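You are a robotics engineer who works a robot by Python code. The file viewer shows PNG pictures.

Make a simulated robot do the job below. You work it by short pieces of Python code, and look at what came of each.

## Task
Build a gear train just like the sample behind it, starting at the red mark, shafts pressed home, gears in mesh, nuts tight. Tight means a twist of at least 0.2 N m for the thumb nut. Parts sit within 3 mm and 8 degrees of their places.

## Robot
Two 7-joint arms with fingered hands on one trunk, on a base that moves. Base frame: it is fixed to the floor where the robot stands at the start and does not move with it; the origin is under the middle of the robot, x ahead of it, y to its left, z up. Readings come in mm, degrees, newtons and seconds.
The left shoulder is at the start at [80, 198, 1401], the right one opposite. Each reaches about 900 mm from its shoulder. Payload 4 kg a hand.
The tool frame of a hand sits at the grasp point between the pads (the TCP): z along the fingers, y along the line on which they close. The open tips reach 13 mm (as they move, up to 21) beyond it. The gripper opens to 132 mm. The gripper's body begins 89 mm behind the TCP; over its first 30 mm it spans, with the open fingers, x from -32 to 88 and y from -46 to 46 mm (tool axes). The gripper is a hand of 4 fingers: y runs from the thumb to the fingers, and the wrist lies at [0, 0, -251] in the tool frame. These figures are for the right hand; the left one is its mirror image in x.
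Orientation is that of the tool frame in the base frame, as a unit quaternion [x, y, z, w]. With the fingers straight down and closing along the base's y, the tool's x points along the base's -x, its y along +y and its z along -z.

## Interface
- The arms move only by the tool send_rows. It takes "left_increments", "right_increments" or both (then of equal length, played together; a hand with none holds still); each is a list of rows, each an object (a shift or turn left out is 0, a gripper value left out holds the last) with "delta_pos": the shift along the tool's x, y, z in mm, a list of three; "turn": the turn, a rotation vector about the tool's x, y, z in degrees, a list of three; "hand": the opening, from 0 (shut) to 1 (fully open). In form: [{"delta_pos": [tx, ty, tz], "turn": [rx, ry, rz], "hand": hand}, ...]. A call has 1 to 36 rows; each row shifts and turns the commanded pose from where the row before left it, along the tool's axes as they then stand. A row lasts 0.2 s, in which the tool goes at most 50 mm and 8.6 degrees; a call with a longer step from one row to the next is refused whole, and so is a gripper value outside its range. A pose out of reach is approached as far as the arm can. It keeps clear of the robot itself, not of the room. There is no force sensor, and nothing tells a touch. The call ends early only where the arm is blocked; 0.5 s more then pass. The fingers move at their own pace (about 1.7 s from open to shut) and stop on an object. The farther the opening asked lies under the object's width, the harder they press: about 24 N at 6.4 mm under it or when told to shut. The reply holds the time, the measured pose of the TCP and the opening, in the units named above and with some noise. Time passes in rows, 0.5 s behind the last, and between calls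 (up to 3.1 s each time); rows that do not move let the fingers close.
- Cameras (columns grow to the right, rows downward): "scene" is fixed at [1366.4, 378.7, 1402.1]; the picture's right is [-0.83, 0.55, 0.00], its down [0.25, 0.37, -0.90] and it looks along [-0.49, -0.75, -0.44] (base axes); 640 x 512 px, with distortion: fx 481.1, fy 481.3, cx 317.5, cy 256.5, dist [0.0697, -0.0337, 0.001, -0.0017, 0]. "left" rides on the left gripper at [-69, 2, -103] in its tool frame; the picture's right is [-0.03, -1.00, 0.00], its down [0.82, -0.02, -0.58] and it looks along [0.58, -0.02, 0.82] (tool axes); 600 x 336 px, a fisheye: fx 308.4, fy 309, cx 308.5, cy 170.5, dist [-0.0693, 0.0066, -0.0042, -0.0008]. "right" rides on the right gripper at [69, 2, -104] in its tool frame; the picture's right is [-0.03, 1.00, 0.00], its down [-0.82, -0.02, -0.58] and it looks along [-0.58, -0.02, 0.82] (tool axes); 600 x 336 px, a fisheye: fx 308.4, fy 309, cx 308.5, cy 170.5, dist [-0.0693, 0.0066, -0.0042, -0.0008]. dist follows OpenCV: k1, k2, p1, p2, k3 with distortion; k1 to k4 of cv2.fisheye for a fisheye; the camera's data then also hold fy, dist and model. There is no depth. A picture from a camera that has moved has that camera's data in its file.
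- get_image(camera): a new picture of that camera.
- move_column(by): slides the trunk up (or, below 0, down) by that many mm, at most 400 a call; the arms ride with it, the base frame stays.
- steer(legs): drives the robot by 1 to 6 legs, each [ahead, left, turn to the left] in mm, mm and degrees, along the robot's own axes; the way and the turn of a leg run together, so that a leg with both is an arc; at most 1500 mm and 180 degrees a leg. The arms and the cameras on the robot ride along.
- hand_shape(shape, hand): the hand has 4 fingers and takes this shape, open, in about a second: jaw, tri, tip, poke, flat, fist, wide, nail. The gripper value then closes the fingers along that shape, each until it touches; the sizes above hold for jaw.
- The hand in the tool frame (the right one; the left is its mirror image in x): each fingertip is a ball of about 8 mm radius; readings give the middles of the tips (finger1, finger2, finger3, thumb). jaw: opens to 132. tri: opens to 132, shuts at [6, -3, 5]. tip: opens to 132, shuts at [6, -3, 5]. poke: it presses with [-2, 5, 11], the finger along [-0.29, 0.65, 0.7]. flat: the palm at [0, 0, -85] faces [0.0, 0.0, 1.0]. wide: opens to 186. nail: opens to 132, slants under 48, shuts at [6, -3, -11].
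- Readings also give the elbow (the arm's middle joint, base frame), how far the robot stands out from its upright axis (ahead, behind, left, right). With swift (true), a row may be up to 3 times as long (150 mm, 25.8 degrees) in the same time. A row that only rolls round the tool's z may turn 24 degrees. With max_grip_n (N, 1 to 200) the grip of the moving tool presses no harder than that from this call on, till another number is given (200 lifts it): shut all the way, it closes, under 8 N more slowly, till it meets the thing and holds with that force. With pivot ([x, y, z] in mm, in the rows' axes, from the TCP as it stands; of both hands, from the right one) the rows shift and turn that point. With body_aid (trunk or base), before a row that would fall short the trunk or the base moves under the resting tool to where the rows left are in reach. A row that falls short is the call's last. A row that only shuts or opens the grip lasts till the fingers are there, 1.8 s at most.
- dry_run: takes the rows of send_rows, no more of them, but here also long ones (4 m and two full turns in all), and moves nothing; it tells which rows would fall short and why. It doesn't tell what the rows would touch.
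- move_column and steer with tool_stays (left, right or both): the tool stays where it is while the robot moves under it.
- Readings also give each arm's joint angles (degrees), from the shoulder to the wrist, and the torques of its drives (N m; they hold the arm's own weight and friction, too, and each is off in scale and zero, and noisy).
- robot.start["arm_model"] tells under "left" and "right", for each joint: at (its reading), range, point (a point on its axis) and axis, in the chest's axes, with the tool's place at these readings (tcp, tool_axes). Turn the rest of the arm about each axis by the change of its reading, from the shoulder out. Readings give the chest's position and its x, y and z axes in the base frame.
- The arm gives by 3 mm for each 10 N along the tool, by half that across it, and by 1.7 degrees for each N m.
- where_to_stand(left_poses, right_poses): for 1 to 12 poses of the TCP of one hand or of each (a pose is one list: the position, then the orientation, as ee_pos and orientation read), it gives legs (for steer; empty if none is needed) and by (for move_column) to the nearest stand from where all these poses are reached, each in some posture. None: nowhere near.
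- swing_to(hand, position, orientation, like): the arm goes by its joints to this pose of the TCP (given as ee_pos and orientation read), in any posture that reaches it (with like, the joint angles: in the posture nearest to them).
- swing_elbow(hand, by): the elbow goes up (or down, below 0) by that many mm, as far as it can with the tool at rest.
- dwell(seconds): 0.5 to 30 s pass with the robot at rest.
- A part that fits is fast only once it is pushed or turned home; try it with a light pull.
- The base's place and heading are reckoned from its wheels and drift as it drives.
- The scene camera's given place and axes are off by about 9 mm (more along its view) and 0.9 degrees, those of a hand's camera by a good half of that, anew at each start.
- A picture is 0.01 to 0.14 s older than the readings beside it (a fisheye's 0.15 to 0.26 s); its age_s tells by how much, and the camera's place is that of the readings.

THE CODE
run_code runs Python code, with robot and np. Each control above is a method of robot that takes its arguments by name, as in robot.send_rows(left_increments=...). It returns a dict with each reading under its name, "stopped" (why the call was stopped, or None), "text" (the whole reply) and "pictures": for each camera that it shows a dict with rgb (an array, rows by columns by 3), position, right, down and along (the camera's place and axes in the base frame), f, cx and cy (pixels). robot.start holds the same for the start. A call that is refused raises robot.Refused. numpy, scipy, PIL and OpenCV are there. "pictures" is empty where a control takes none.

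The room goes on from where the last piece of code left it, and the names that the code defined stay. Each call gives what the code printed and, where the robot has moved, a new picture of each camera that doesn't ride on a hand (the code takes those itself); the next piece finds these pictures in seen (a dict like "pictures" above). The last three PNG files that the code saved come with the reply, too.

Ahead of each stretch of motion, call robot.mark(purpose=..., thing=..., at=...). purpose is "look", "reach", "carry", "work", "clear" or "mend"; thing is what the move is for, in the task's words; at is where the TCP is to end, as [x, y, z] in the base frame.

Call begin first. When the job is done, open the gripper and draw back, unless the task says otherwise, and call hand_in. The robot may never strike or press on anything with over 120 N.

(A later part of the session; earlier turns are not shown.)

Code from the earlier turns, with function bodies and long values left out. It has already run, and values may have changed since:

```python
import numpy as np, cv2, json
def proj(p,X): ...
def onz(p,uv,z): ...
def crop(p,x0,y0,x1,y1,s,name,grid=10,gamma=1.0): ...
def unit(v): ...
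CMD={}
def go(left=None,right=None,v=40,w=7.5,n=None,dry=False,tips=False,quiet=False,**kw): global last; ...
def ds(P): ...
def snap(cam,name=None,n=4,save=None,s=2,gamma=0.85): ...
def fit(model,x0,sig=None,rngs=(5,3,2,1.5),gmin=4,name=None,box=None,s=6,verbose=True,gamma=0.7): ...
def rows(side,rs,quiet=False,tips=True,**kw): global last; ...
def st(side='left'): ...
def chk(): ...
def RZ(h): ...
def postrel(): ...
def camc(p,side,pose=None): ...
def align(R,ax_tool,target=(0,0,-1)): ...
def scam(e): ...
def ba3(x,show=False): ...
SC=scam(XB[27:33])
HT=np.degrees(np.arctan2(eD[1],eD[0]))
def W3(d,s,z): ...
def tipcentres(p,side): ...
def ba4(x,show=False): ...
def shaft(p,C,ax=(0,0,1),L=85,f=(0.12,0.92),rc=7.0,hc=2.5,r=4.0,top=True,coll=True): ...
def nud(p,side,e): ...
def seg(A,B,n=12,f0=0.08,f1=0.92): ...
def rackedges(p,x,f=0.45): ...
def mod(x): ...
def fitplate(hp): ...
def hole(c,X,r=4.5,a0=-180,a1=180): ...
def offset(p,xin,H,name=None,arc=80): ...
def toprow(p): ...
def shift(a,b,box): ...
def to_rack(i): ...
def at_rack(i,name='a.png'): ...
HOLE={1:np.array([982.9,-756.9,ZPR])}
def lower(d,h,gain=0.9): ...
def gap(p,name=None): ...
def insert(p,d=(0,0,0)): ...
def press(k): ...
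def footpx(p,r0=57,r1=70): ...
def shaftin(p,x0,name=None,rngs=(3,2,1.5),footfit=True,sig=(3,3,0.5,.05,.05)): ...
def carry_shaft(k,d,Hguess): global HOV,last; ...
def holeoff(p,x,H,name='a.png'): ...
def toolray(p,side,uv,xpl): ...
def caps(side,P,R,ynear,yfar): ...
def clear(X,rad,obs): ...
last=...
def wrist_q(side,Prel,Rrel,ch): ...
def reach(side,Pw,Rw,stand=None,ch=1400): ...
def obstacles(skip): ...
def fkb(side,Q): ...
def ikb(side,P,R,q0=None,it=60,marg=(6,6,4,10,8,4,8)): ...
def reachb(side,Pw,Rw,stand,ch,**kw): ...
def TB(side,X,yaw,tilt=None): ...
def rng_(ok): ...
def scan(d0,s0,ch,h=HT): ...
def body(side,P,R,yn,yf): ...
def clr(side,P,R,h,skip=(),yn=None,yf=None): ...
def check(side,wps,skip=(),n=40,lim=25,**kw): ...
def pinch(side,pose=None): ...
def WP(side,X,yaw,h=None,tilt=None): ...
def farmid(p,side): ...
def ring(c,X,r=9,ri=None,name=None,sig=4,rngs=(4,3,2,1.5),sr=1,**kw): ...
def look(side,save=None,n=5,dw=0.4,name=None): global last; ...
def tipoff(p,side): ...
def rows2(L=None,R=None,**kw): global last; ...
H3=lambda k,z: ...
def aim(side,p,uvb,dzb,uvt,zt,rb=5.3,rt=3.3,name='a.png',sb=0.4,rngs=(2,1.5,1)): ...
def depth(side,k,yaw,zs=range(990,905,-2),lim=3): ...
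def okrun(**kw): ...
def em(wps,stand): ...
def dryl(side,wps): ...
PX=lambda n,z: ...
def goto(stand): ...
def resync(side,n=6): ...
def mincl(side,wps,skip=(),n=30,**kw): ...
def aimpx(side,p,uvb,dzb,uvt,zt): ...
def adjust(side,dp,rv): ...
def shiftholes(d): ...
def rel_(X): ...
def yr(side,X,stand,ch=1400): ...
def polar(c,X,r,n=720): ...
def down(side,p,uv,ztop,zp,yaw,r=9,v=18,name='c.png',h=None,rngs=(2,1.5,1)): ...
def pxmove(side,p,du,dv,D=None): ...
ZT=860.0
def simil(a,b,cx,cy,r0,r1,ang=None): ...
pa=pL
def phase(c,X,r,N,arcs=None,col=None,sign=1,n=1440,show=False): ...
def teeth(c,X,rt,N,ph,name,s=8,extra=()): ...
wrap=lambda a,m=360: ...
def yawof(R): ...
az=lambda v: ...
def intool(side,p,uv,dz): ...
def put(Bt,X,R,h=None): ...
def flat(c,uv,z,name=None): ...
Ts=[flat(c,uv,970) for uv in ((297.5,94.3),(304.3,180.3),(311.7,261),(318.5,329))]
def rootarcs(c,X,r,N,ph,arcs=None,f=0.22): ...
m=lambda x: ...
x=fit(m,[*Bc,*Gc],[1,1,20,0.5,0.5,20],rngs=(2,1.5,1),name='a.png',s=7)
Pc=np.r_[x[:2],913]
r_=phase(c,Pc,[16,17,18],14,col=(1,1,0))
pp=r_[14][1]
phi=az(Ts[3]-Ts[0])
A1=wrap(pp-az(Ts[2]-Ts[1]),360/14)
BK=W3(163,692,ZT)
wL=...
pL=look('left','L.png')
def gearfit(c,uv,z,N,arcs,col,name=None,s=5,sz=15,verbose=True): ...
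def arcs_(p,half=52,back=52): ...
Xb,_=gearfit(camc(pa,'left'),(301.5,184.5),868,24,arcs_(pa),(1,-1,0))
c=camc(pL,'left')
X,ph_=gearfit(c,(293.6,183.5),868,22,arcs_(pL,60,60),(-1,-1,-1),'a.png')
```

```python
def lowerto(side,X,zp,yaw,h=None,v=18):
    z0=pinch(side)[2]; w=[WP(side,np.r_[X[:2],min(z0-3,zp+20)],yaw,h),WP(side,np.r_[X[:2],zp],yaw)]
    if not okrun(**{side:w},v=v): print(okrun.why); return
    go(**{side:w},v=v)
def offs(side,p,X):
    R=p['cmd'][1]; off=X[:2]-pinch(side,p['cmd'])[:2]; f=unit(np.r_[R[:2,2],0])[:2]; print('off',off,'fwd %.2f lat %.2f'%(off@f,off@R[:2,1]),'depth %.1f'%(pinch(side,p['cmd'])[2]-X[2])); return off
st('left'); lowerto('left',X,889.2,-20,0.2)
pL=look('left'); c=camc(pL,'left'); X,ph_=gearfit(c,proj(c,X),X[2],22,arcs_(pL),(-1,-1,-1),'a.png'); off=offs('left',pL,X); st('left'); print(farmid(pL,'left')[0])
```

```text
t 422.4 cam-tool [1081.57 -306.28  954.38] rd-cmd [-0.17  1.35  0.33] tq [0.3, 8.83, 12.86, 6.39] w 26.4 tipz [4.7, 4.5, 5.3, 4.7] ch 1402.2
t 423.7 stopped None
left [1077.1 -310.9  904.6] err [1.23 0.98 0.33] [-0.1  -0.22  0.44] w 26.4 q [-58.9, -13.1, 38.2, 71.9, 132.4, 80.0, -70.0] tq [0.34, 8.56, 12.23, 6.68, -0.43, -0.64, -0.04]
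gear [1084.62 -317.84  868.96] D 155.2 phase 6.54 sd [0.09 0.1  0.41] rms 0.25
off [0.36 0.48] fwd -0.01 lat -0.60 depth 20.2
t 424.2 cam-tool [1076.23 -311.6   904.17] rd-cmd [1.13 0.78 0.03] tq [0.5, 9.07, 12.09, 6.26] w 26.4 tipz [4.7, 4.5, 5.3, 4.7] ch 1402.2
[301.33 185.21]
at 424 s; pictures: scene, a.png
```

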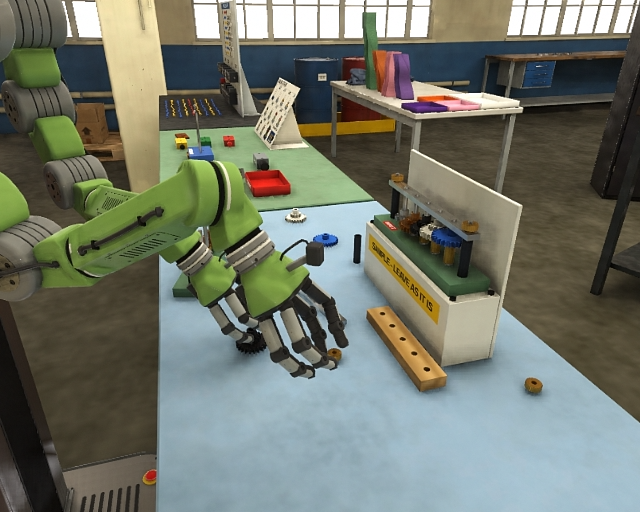

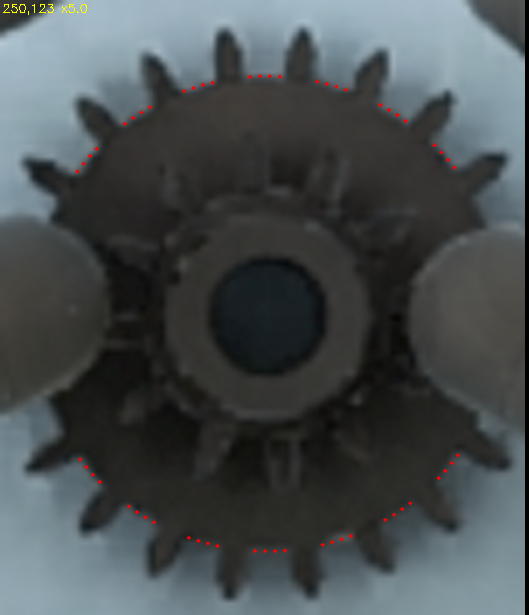

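```python
pa=pL
rows('left',[(np.r_[off*0.9,-0.5],None),(None,0.0),(None,None),(None,None)],max_grip_n=10)
p0=look('left',dw=0); crop(p0,230,115,380,255,6,'a.png',gamma=0.5)
robot.mark(purpose='carry',thing='black gear',at=TB('left',H3(3,935),HT+68)[0].tolist())
rows('left',[([0,0,z],None) for z in (3,6,8,8)],quiet=True)
p1=look('left',dw=0); p2=look('left',dw=0.8); crop(p2,230,115,380,255,6,'b.png',gamma=0.5); print(last['left_fingertips'])
for p in (p0,p1,p2):
    c=camc(p,'left'); Xg,ph_=gearfit(c,(302,185),pinch('left',p['cmd'])[2]-20,22,arcs_(p,0,55),(-1,-1,-1))
print(simil(p1,p2,301,185,12,50))
```

```text
t 426.1 stopped None
left [1077.1 -310.4  904.2] err [0.91 1.05 0.43] [ 0.11 -0.28  0.37] w 5.1 q [-58.8, -13.0, 38.1, 71.8, 132.6, 79.7, -69.9] tq [0.45, 7.02, 10.9, 5.48, -0.18, -0.28, -0.06]
  tips tri [[-17.6, 5.9, 3.7], [18.3, 13.3, 5.2], [18.4, -18.1, 6.3], [-17.5, -5.2, 3.9]]
[[-17.6, 5.9, 3.7], [17.6, 13.2, 4.2], [18.4, -18.1, 6.3], [-17.5, -5.2, 3.9]]
gear [1084.22 -318.42  869.97] D 153.7 phase 6.26 sd [0.49 0.39 3.17] rms 0.27
gear [1084.14 -318.06  893.88] D 154.8 phase 7.1 sd [0.39 0.3  2.68] rms 0.12
gear [1084.08 -318.01  894.27] D 154.4 phase 7.1 sd [0.39 0.3  2.66] rms 0.12
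scale 0.9995 turn 0.0 shift -0.01 -0.03 rms 0.07
at 428 s; pictures: scene, a.png, b.png
```

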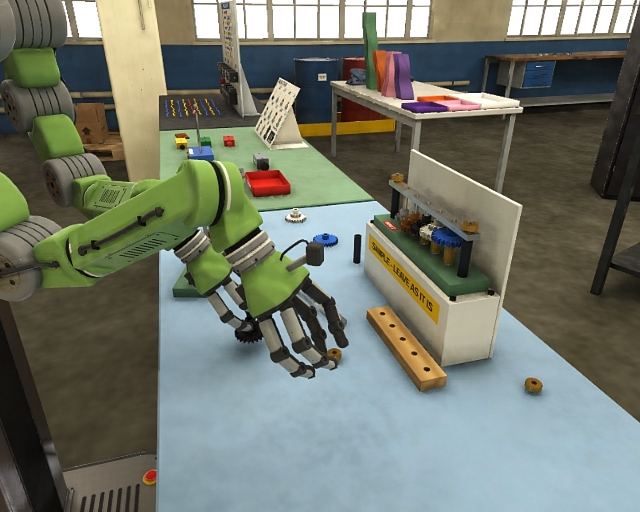

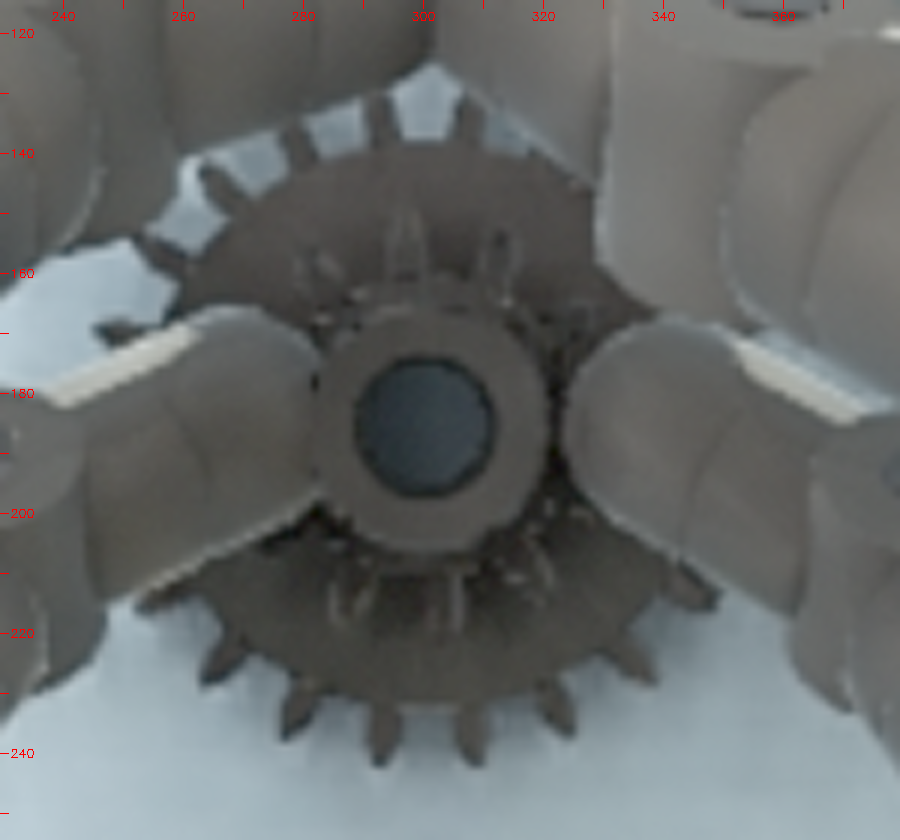

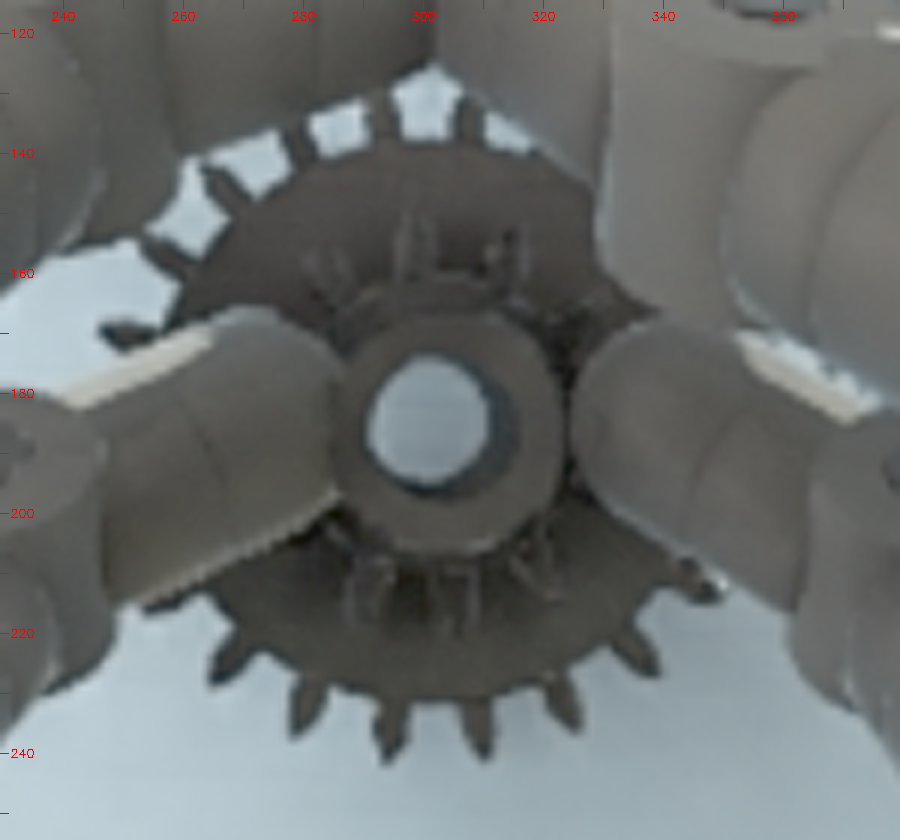

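```python
def held(side,p,uvt,uvb,up_,dn):
    T=intool(side,p,uvt,-up_); B=intool(side,p,uvb,dn); ax=unit(B-T); w=p['cmd'][1]@ax; print('lean %.1f'%np.degrees(np.arccos(-w[2]))); return B,ax
def meshyaw(p,phw,N2,a1,N1,phi,near):
    y0=wrap(yawof(p['cmd'][1])-HT); need=(180-N1*a1)/N2+phi+180; return near+wrap(y0+need-phw-near,360/N2)
def level(side,R0,yaw,ax):
    """the orientation R0 (as pictured), turned about the vertical to this yaw, with the part's axis set upright"""
    return align(RZ(HT+yaw-yawof(R0))@R0,ax)
Bt,ax=held('left',p2,(303.9,185.7),(300.6,184.6),5,30)
Y=meshyaw(p2,7.1,22,A1,14,56.3,68); Rn=level('left',p2['cmd'][1],Y,ax); print(Y)
wL=[WP('left',W3(180,620,1000),-10),WP('left',W3(180,430,1035),32),put(Bt,H3(3,992),Rn)]
check('left',wL,yn=6,yf=18); check('left',wL+[put(Bt,H3(3,903),Rn)],skip=(3,),yn=6,yf=18,n=80); ok=okrun(left=wL+[put(Bt,H3(3,903),Rn)],v=28,w=6); print(ok or okrun.why)
if ok:
    go(left=wL,v=28,w=6); pL=look('left','L.png'); crop(pL,230,115,380,255,6,'a.png',gamma=0.5); print(simil(p2,pL,301,185,12,40))
```

```text
lean 3.0
63.55683220926669
left clear {}
left clear {2: (3.3, 78), 4: (21.1, 79)}
True
t 432.8 stopped None
left [1031.5 -686.8 1036.1] err [ 2.02  0.38 -0.78] [ 0.01 -0.2   0.05] w 4.4 q [-33.1, -51.8, 67.0, 98.8, 82.9, 143.8, -65.0] tq [-0.05, 2.9, 10.71, 5.83, -0.88, -0.59, 0.0]
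scale 1.0234 turn 1.2 shift 2.44 1.82 rms 0.66
at 433 s; pictures: scene, L.png, a.png
```

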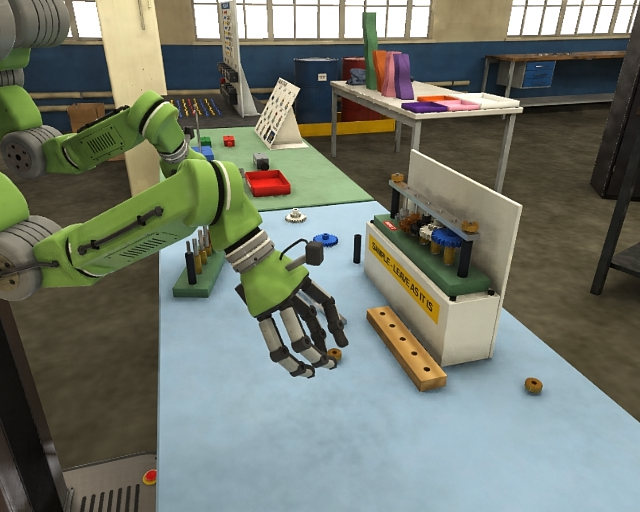

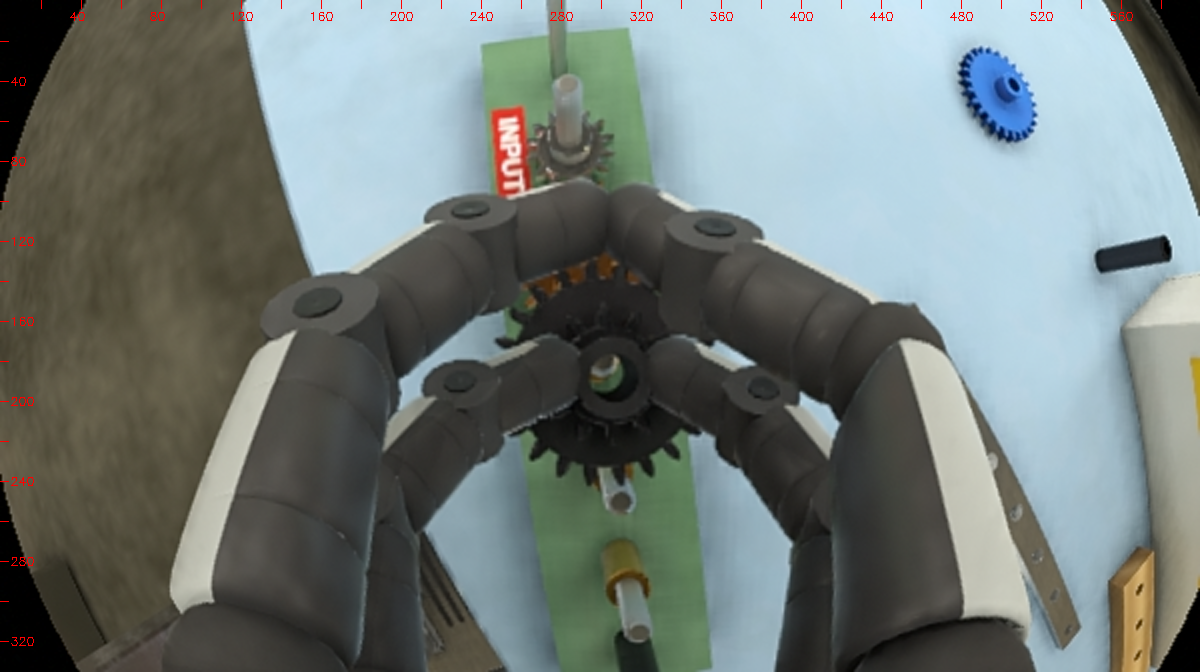

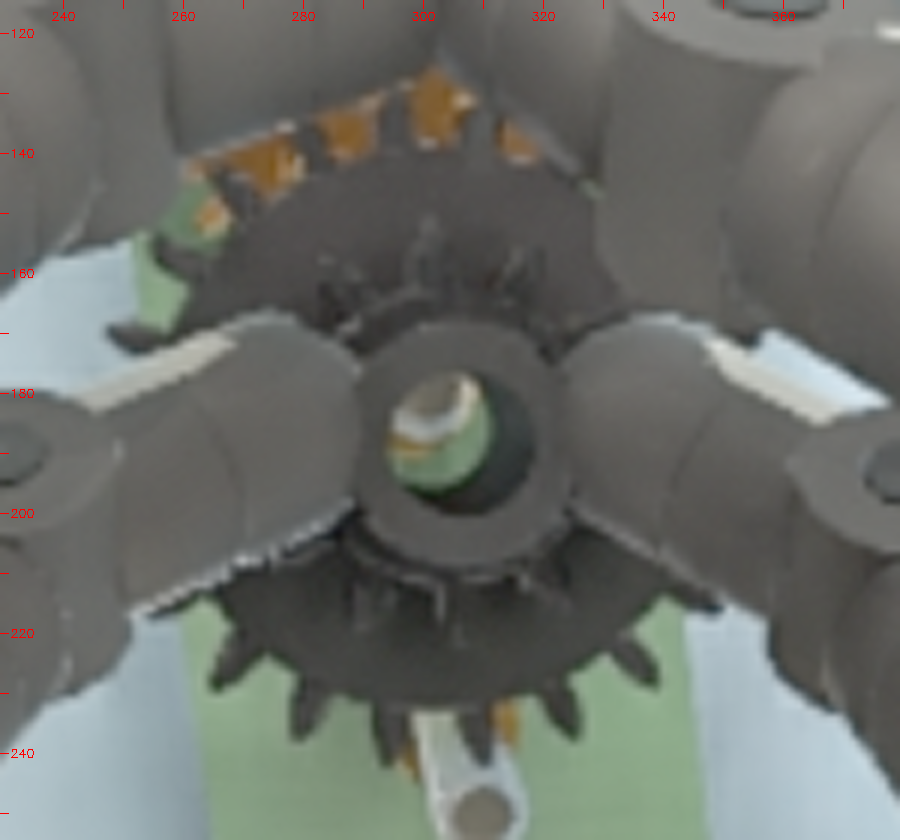

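```python
c=camc(pL,'left'); print(last['left_fingertips'])
Bt,ax=held('left',pL,(306.3,188.2),(301.6,186),4,31)
T3=onz(c,(301.3,179.6),970); T4=onz(c,(310,250.3),970); T1=onz(c,(284,41.5),970); phi=az(T4-T1); print(phi,T3,HOLE[3])
Xg,ph_=gearfit(c,(303,186.5),pinch('left')[2]-21,22,arcs_(pL,0,55),(-1,-1,-1),'b.png',sz=2)
Y=meshyaw(pL,ph_,22,A1,14,phi,64); print(Y); Rn=level('left',pL['cmd'][1],Y,ax)
go(left=[put(Bt,np.r_[T3[:2],976],Rn)],v=7)
pL=look('left'); crop(pL,265,148,345,228,10,'a.png',gamma=0.5)
```

```text
[[-17.6, 5.9, 3.7], [17.9, 11.3, 3.9], [18.6, -15.3, 4.9], [-17.5, -5.2, 3.9]]
lean 1.0
55.8624457331441 [1033.19 -679.42  970.  ] [1035.97 -678.22  879.  ]
gear [1036.13 -677.45 1001.  ] D 155.8 phase 7.65 sd [0.18 0.25 1.27] rms 0.19
60.623653931842156
t 434.6 stopped None
left [1028.4 -690.2 1020.9] err [ 1.42 -0.05 -0.85] [-0.04 -0.02 -0.26] w 4.4 q [-31.7, -49.7, 62.1, 100.5, 86.9, 139.7, -61.1] tq [0.24, 2.87, 10.38, 6.33, -0.75, -0.73, 0.0]
at 435 s; pictures: scene, b.png, a.png
```

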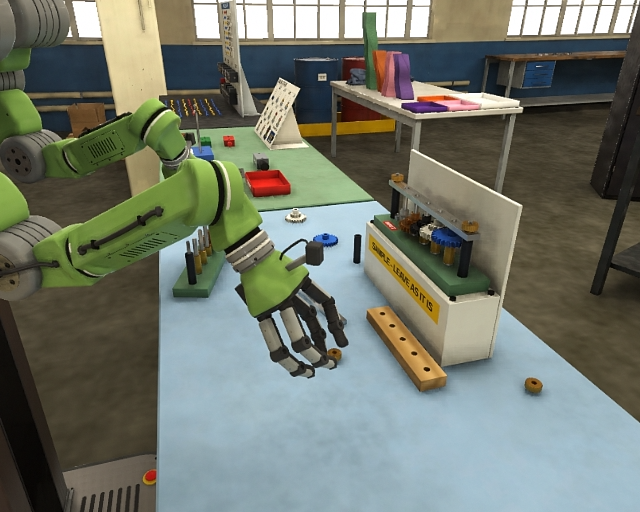

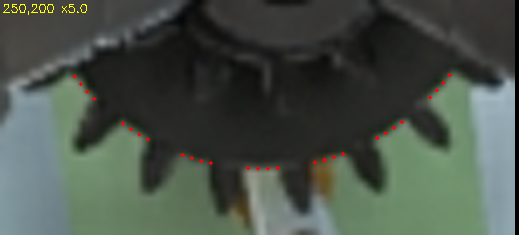

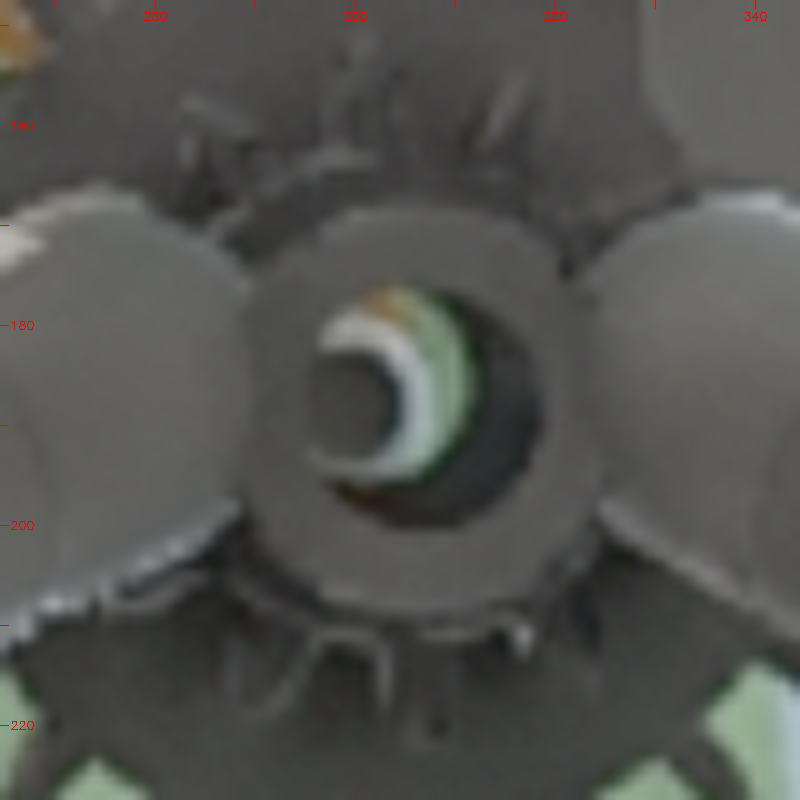

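```python
d=aimpx('left',pL,(301.6,185.6),31,(298.8,188),970.5)
rows('left',[([*(d*0.9),-1.5],None),([0,0,-2],None)],tips=True)
pL=look('left'); crop(pL,265,148,345,228,10,'a.png',gamma=0.5)
```

```text
shift [1.9 0.3]
t 435.9 stopped None
left [1030.6 -690.5 1018.3] err [ 1.91 -0.62  0.05] [-0.04 -0.02 -0.26] w 4.4 q [-32.1, -49.7, 61.4, 100.7, 87.1, 139.4, -60.3] tq [-0.24, 2.81, 10.12, 6.37, -0.74, -0.7, 0.0]
  tips tri [[-17.6, 5.9, 3.7], [17.9, 11.3, 3.9], [18.6, -15.3, 4.9], [-17.5, -5.2, 3.9]]
at 436 s; pictures: scene, a.png
```

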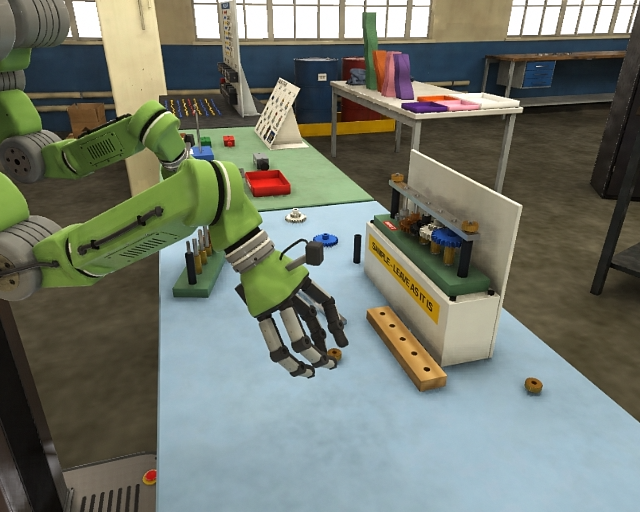

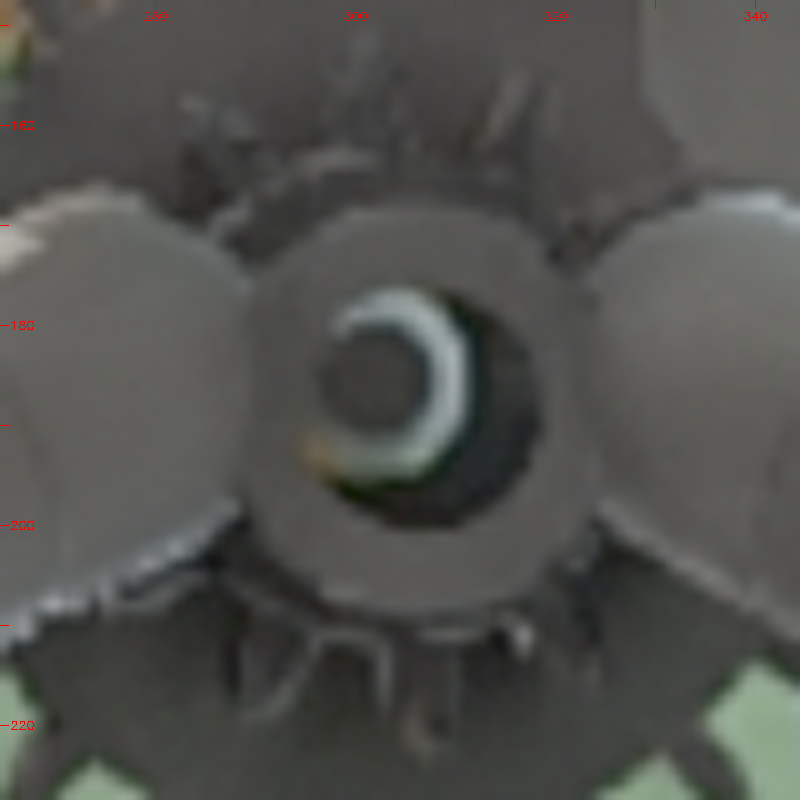

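```python
print(pinch('left'))
rows('left',[([0,0,-z],None) for z in (3,4,6,8,11,11,7,3)],tips=True)
pL=look('left','L.png'); crop(pL,215,85,385,275,5,'a.png',gamma=0.5)
c=camc(pL,'left'); Xg,ph_=gearfit(c,(303,186.5),pinch('left')[2]-21,22,arcs_(pL,0,55),(-1,-1,-1),'b.png',sz=2)
y0=wrap(yawof(pL['cmd'][1])-HT); print('turn needed',meshyaw(pL,ph_,22,A1,14,phi,y0)-y0)
```

```text
[1035.48 -681.24 1003.47]
t 438.2 stopped None
left [1030.4 -688.8  965.5] err [1.71 1.08 0.25] [-0.04 -0.02 -0.26] w 4.1 q [-32.3, -44.6, 50.3, 99.9, 94.8, 130.1, -49.3] tq [-0.1, 1.9, 9.57, 6.46, -0.55, -0.54, -0.02]
  tips tri [[-17.6, 5.9, 3.7], [17.9, 11.3, 3.9], [18.6, -15.3, 4.9], [-17.5, -5.2, 3.9]]
gear [1034.76 -679.43  929.45] D 155.7 phase 7.46 sd [0.19 0.28 1.29] rms 0.23
turn needed 0.9410961242290199
at 439 s; pictures: scene, L.png, a.png, b.png
```

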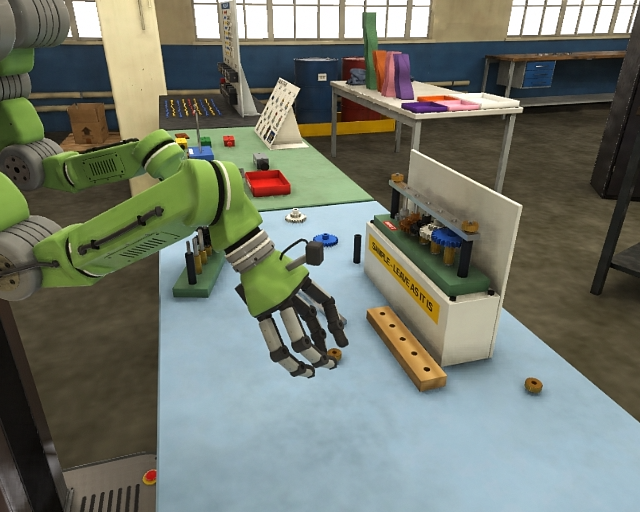

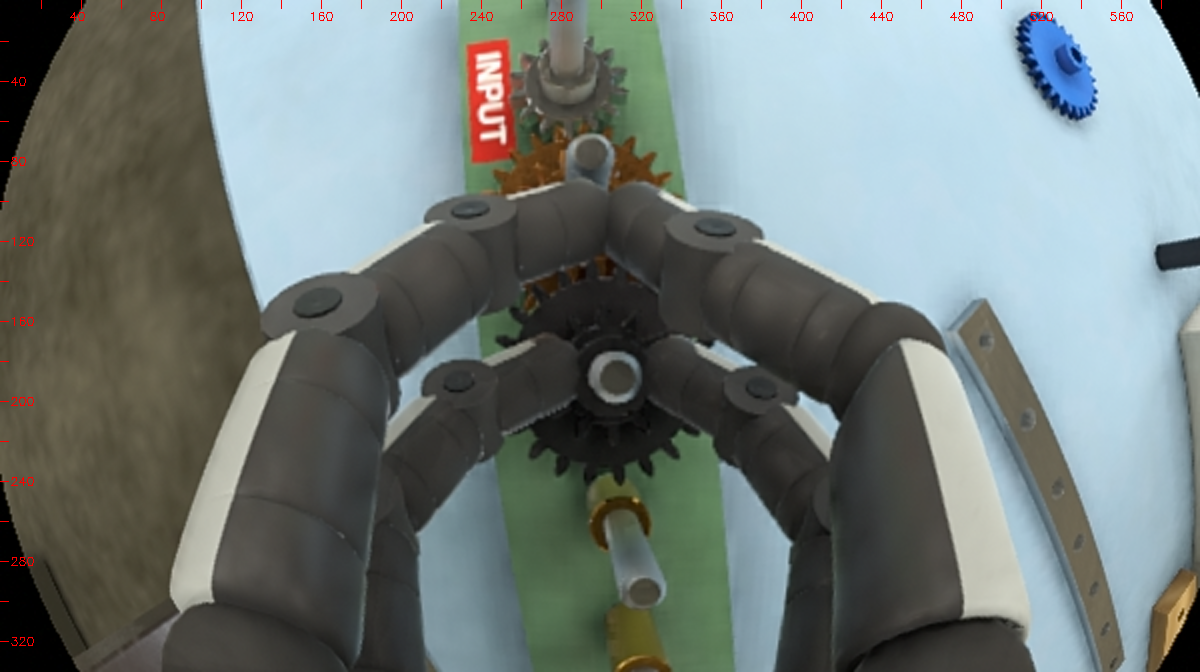

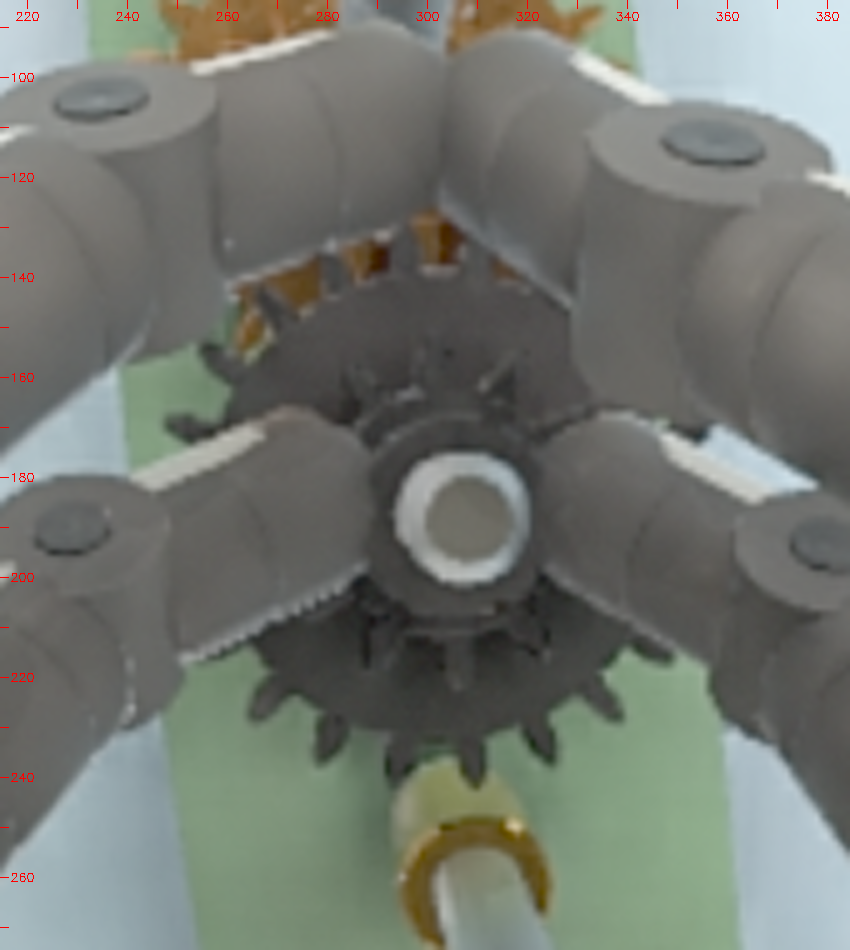

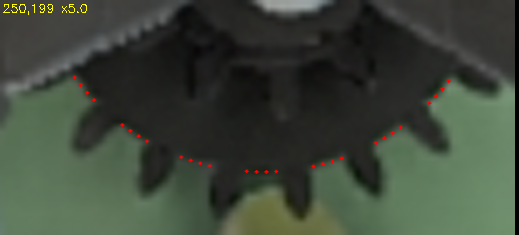

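```python
def turnv(side,deg,dz,C=None):
    P,R=CMD[side]; C=pinch(side) if C is None else C; return (C+RZ(deg)@(P-C)+[0,0,dz],RZ(deg)@R)
pq=pL; C=np.r_[Xg[:2],0]
w=turnv('left',0.9,-2,C); go(left=[w,(w[0]+[0,0,-10],w[1])],v=4,tips=True)
pL=look('left'); crop(pL,215,45,385,275,4,'a.png',gamma=0.5); print(simil(pq,pL,303,186,22,50)); st('left')
```

```text
t 440.1 stopped None
left [1030.9 -689.2  953.3] err [2.05 0.77 0.05] [-0.14 -0.11 -0.08] w 4.0 q [-32.1, -43.3, 48.3, 98.9, 95.8, 128.8, -46.7] tq [0.23, 2.54, 9.54, 6.1, -0.78, -0.51, -0.03]
  tips tri [[-17.6, 5.9, 3.7], [17.9, 11.3, 3.9], [18.6, -15.3, 4.9], [-17.5, -5.2, 3.9]]
scale 1.0001 turn -0.2 shift 0.29 0.14 rms 0.43
t 440.6 cam-tool [1031.06 -690.73  953.74] rd-cmd [2.05 0.77 0.15] tq [0.16, 1.79, 9.57, 6.02] w 4.0 tipz [3.7, 3.9, 4.9, 3.9] ch 1401.5
at 441 s; pictures: scene, a.png
```

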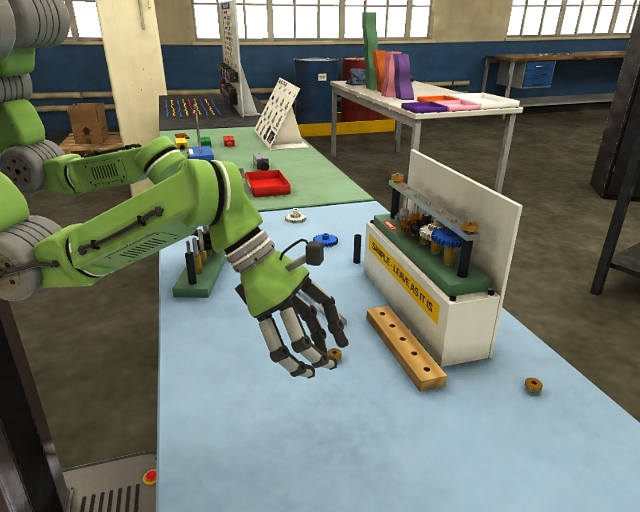

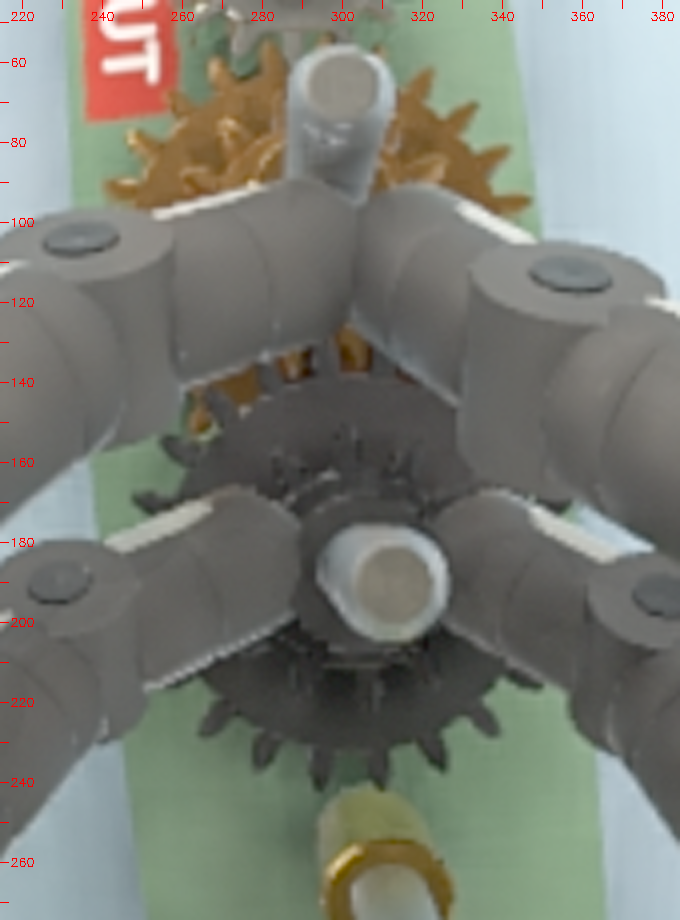

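```python
robot.mark(purpose='clear',thing='black gear',at=(CMD['left'][0]+[0,0,60]).tolist())
rows('left',[(None,0.24),([0,0,10],None),([0,0,20],None),([0,0,20],None),([0,0,10],None)],quiet=True)
pL=look('left','L.png',n=10); crop(pL,235,70,375,260,5,'a.png',gamma=0.5); pM3=pL
```

```text
at 443 s; pictures: scene, L.png, a.png
```

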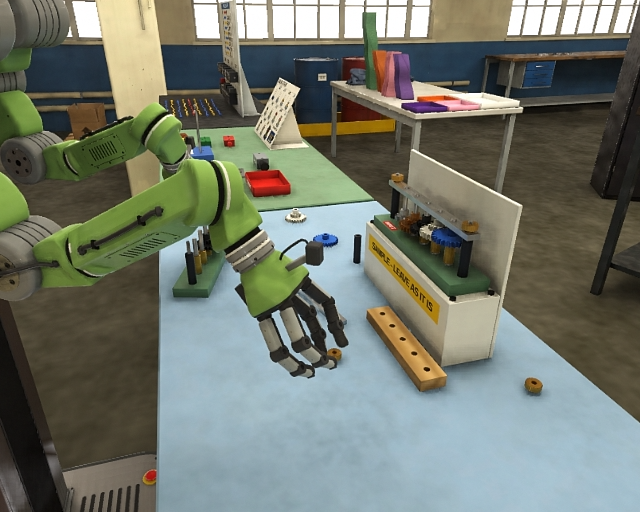

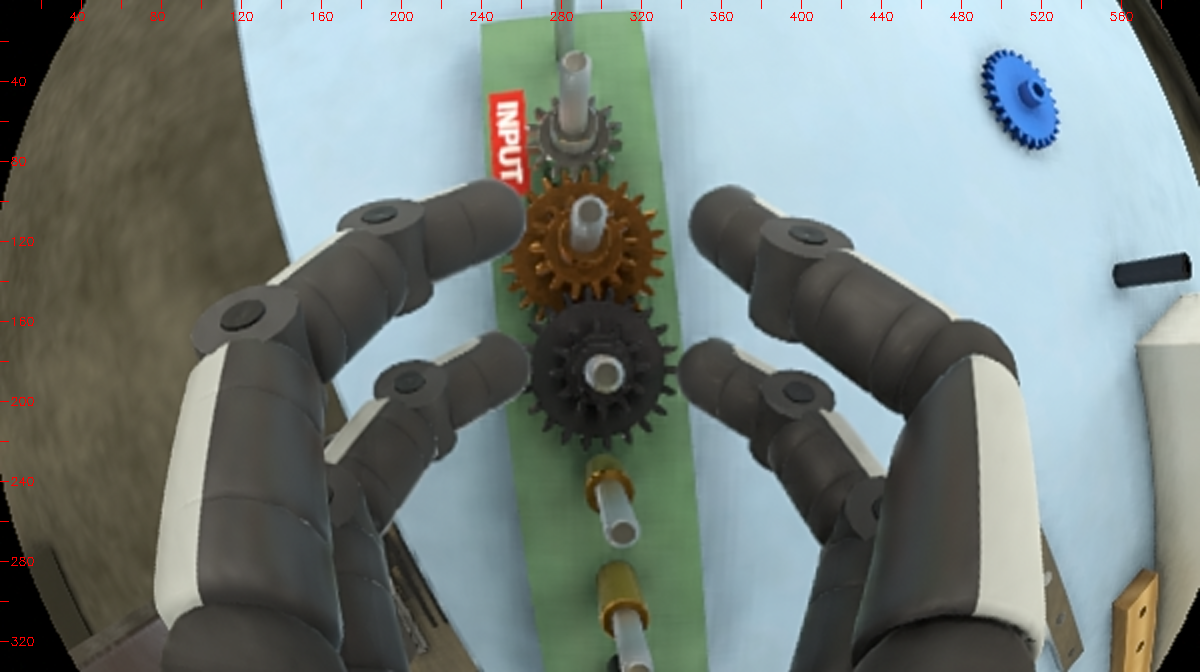

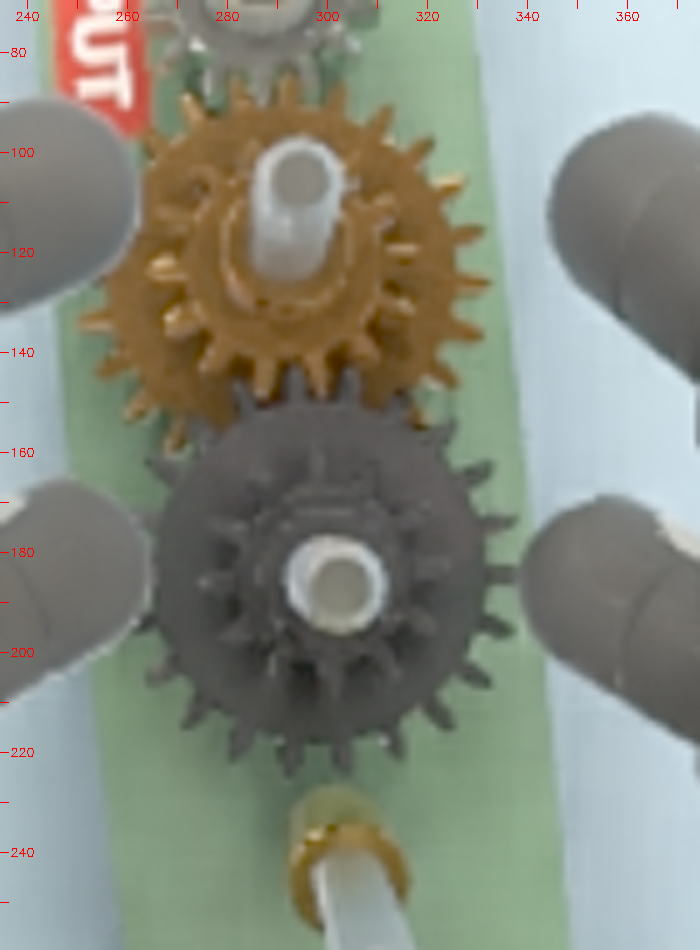

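```python
c=camc(pM3,'left')
Xk,ph_=gearfit(c,(298,184.5),915,22,[(236+25,236+75),(236+105,236+255),(236+285,236+335)],(0,-1,0))
Xb,_=gearfit(c,(290.5,125),904,24,[(236-130,236-15),(236+10,236+45)],(1,-1,0))
Ts=[flat(c,uv,970) for uv in ((287.5,31),(295,105.3),(303,187),(311.5,266))]; print([np.linalg.norm(Ts[i+1]-Ts[i]).round(2) for i in range(3)],az(Ts[3]-Ts[2]),az(Ts[3]-Ts[0]),Ts[2],Ts[3])
Pc=np.r_[Xk[:2],Xk[2]+11]; r_=phase(c,Pc,[13.5,14.5,15.5],[11,12,13],col=(1,1,1)); print(r_); pp=r_[12][1]; teeth(c,Pc,17.5,12,pp,'a.png',s=14)
A1=wrap(pp-az(Ts[3]-Ts[2]),30); print('a1',A1); shiftholes(Ts[2][:2]-HOLE[3][:2])
Xbl=onz(c,(509,49.5),868); print('blue',ds(Xbl))
WH=W3(393,98,ZT)
wL=[WP('left',W3(200,260,1015),58,0.2),WP('left',WH+[0,0,78],52,0.2)]
print(okrun(left=wL+[WP('left',WH+[0,0,28],52)],v=38) or okrun.why[:170]); check('left',wL+[WP('left',WH+[0,0,28],52)])
```

```text
gear [1034.48 -678.69  916.68] D 216.5 phase -7.75 sd [0.12 0.16 0.87] rms 0.25
gear [1009.13 -716.43  900.37] D 232.8 phase 4.06 sd [0.66 0.37 2.42] rms 0.27
[np.float64(46.96), np.float64(44.03), np.float64(43.94)] 56.17650666502642 56.358173513768705 [1034.77 -678.49  970.  ] [1059.23 -641.98  970.  ]
{11: (np.float64(10.7), -7.62), 12: (np.float64(23.8), -5.73), 13: (np.float64(2.5), 0.29)}
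a1 -1.906506665026427
blue [420.61 283.4 ]
True
left clear {'table': (20.0, 39)}
at 443 s; pictures: scene, a.png
```

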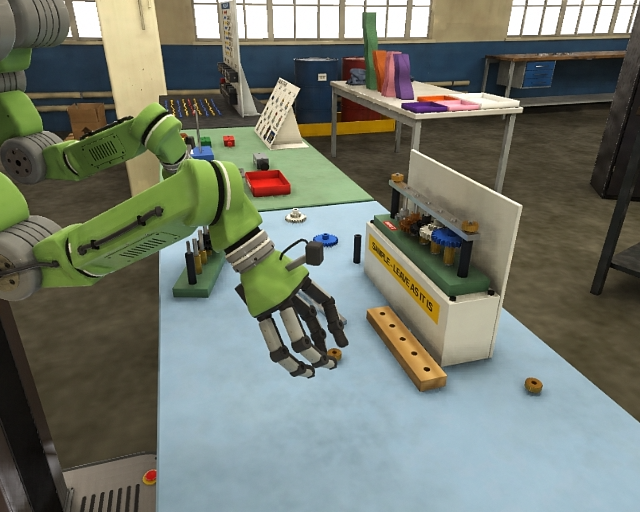

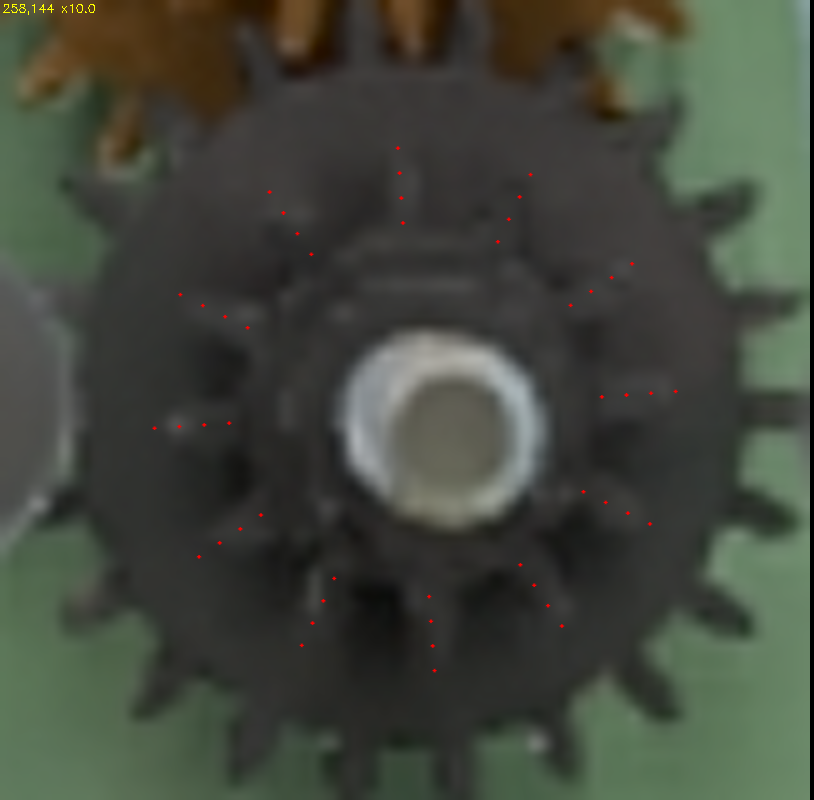

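```python
robot.mark(purpose='reach',thing='white gear',at=TB('left',WH+[0,0,29],HT+52)[0].tolist())
go(left=wL,v=38); pL=look('left','L.png'); crop(pL,235,115,375,255,6,'a.png',gamma=1.3)
pS=snap('scene',n=16); crop(pS,165,185,250,300,9,'S.png',gamma=0.8)
```

```text
t 446.2 stopped None
left [ 697.7 -828.5  954.1] err [ 3.36 -1.17  1.03] [ 0.09 -0.07  0.16] w 26.1 q [13.0, 9.2, 33.7, 56.5, 131.8, 82.7, -72.1] tq [0.57, 13.8, 13.72, 6.28, -0.46, -0.72, -0.05]
at 447 s; pictures: scene, L.png, a.png, S.png
```

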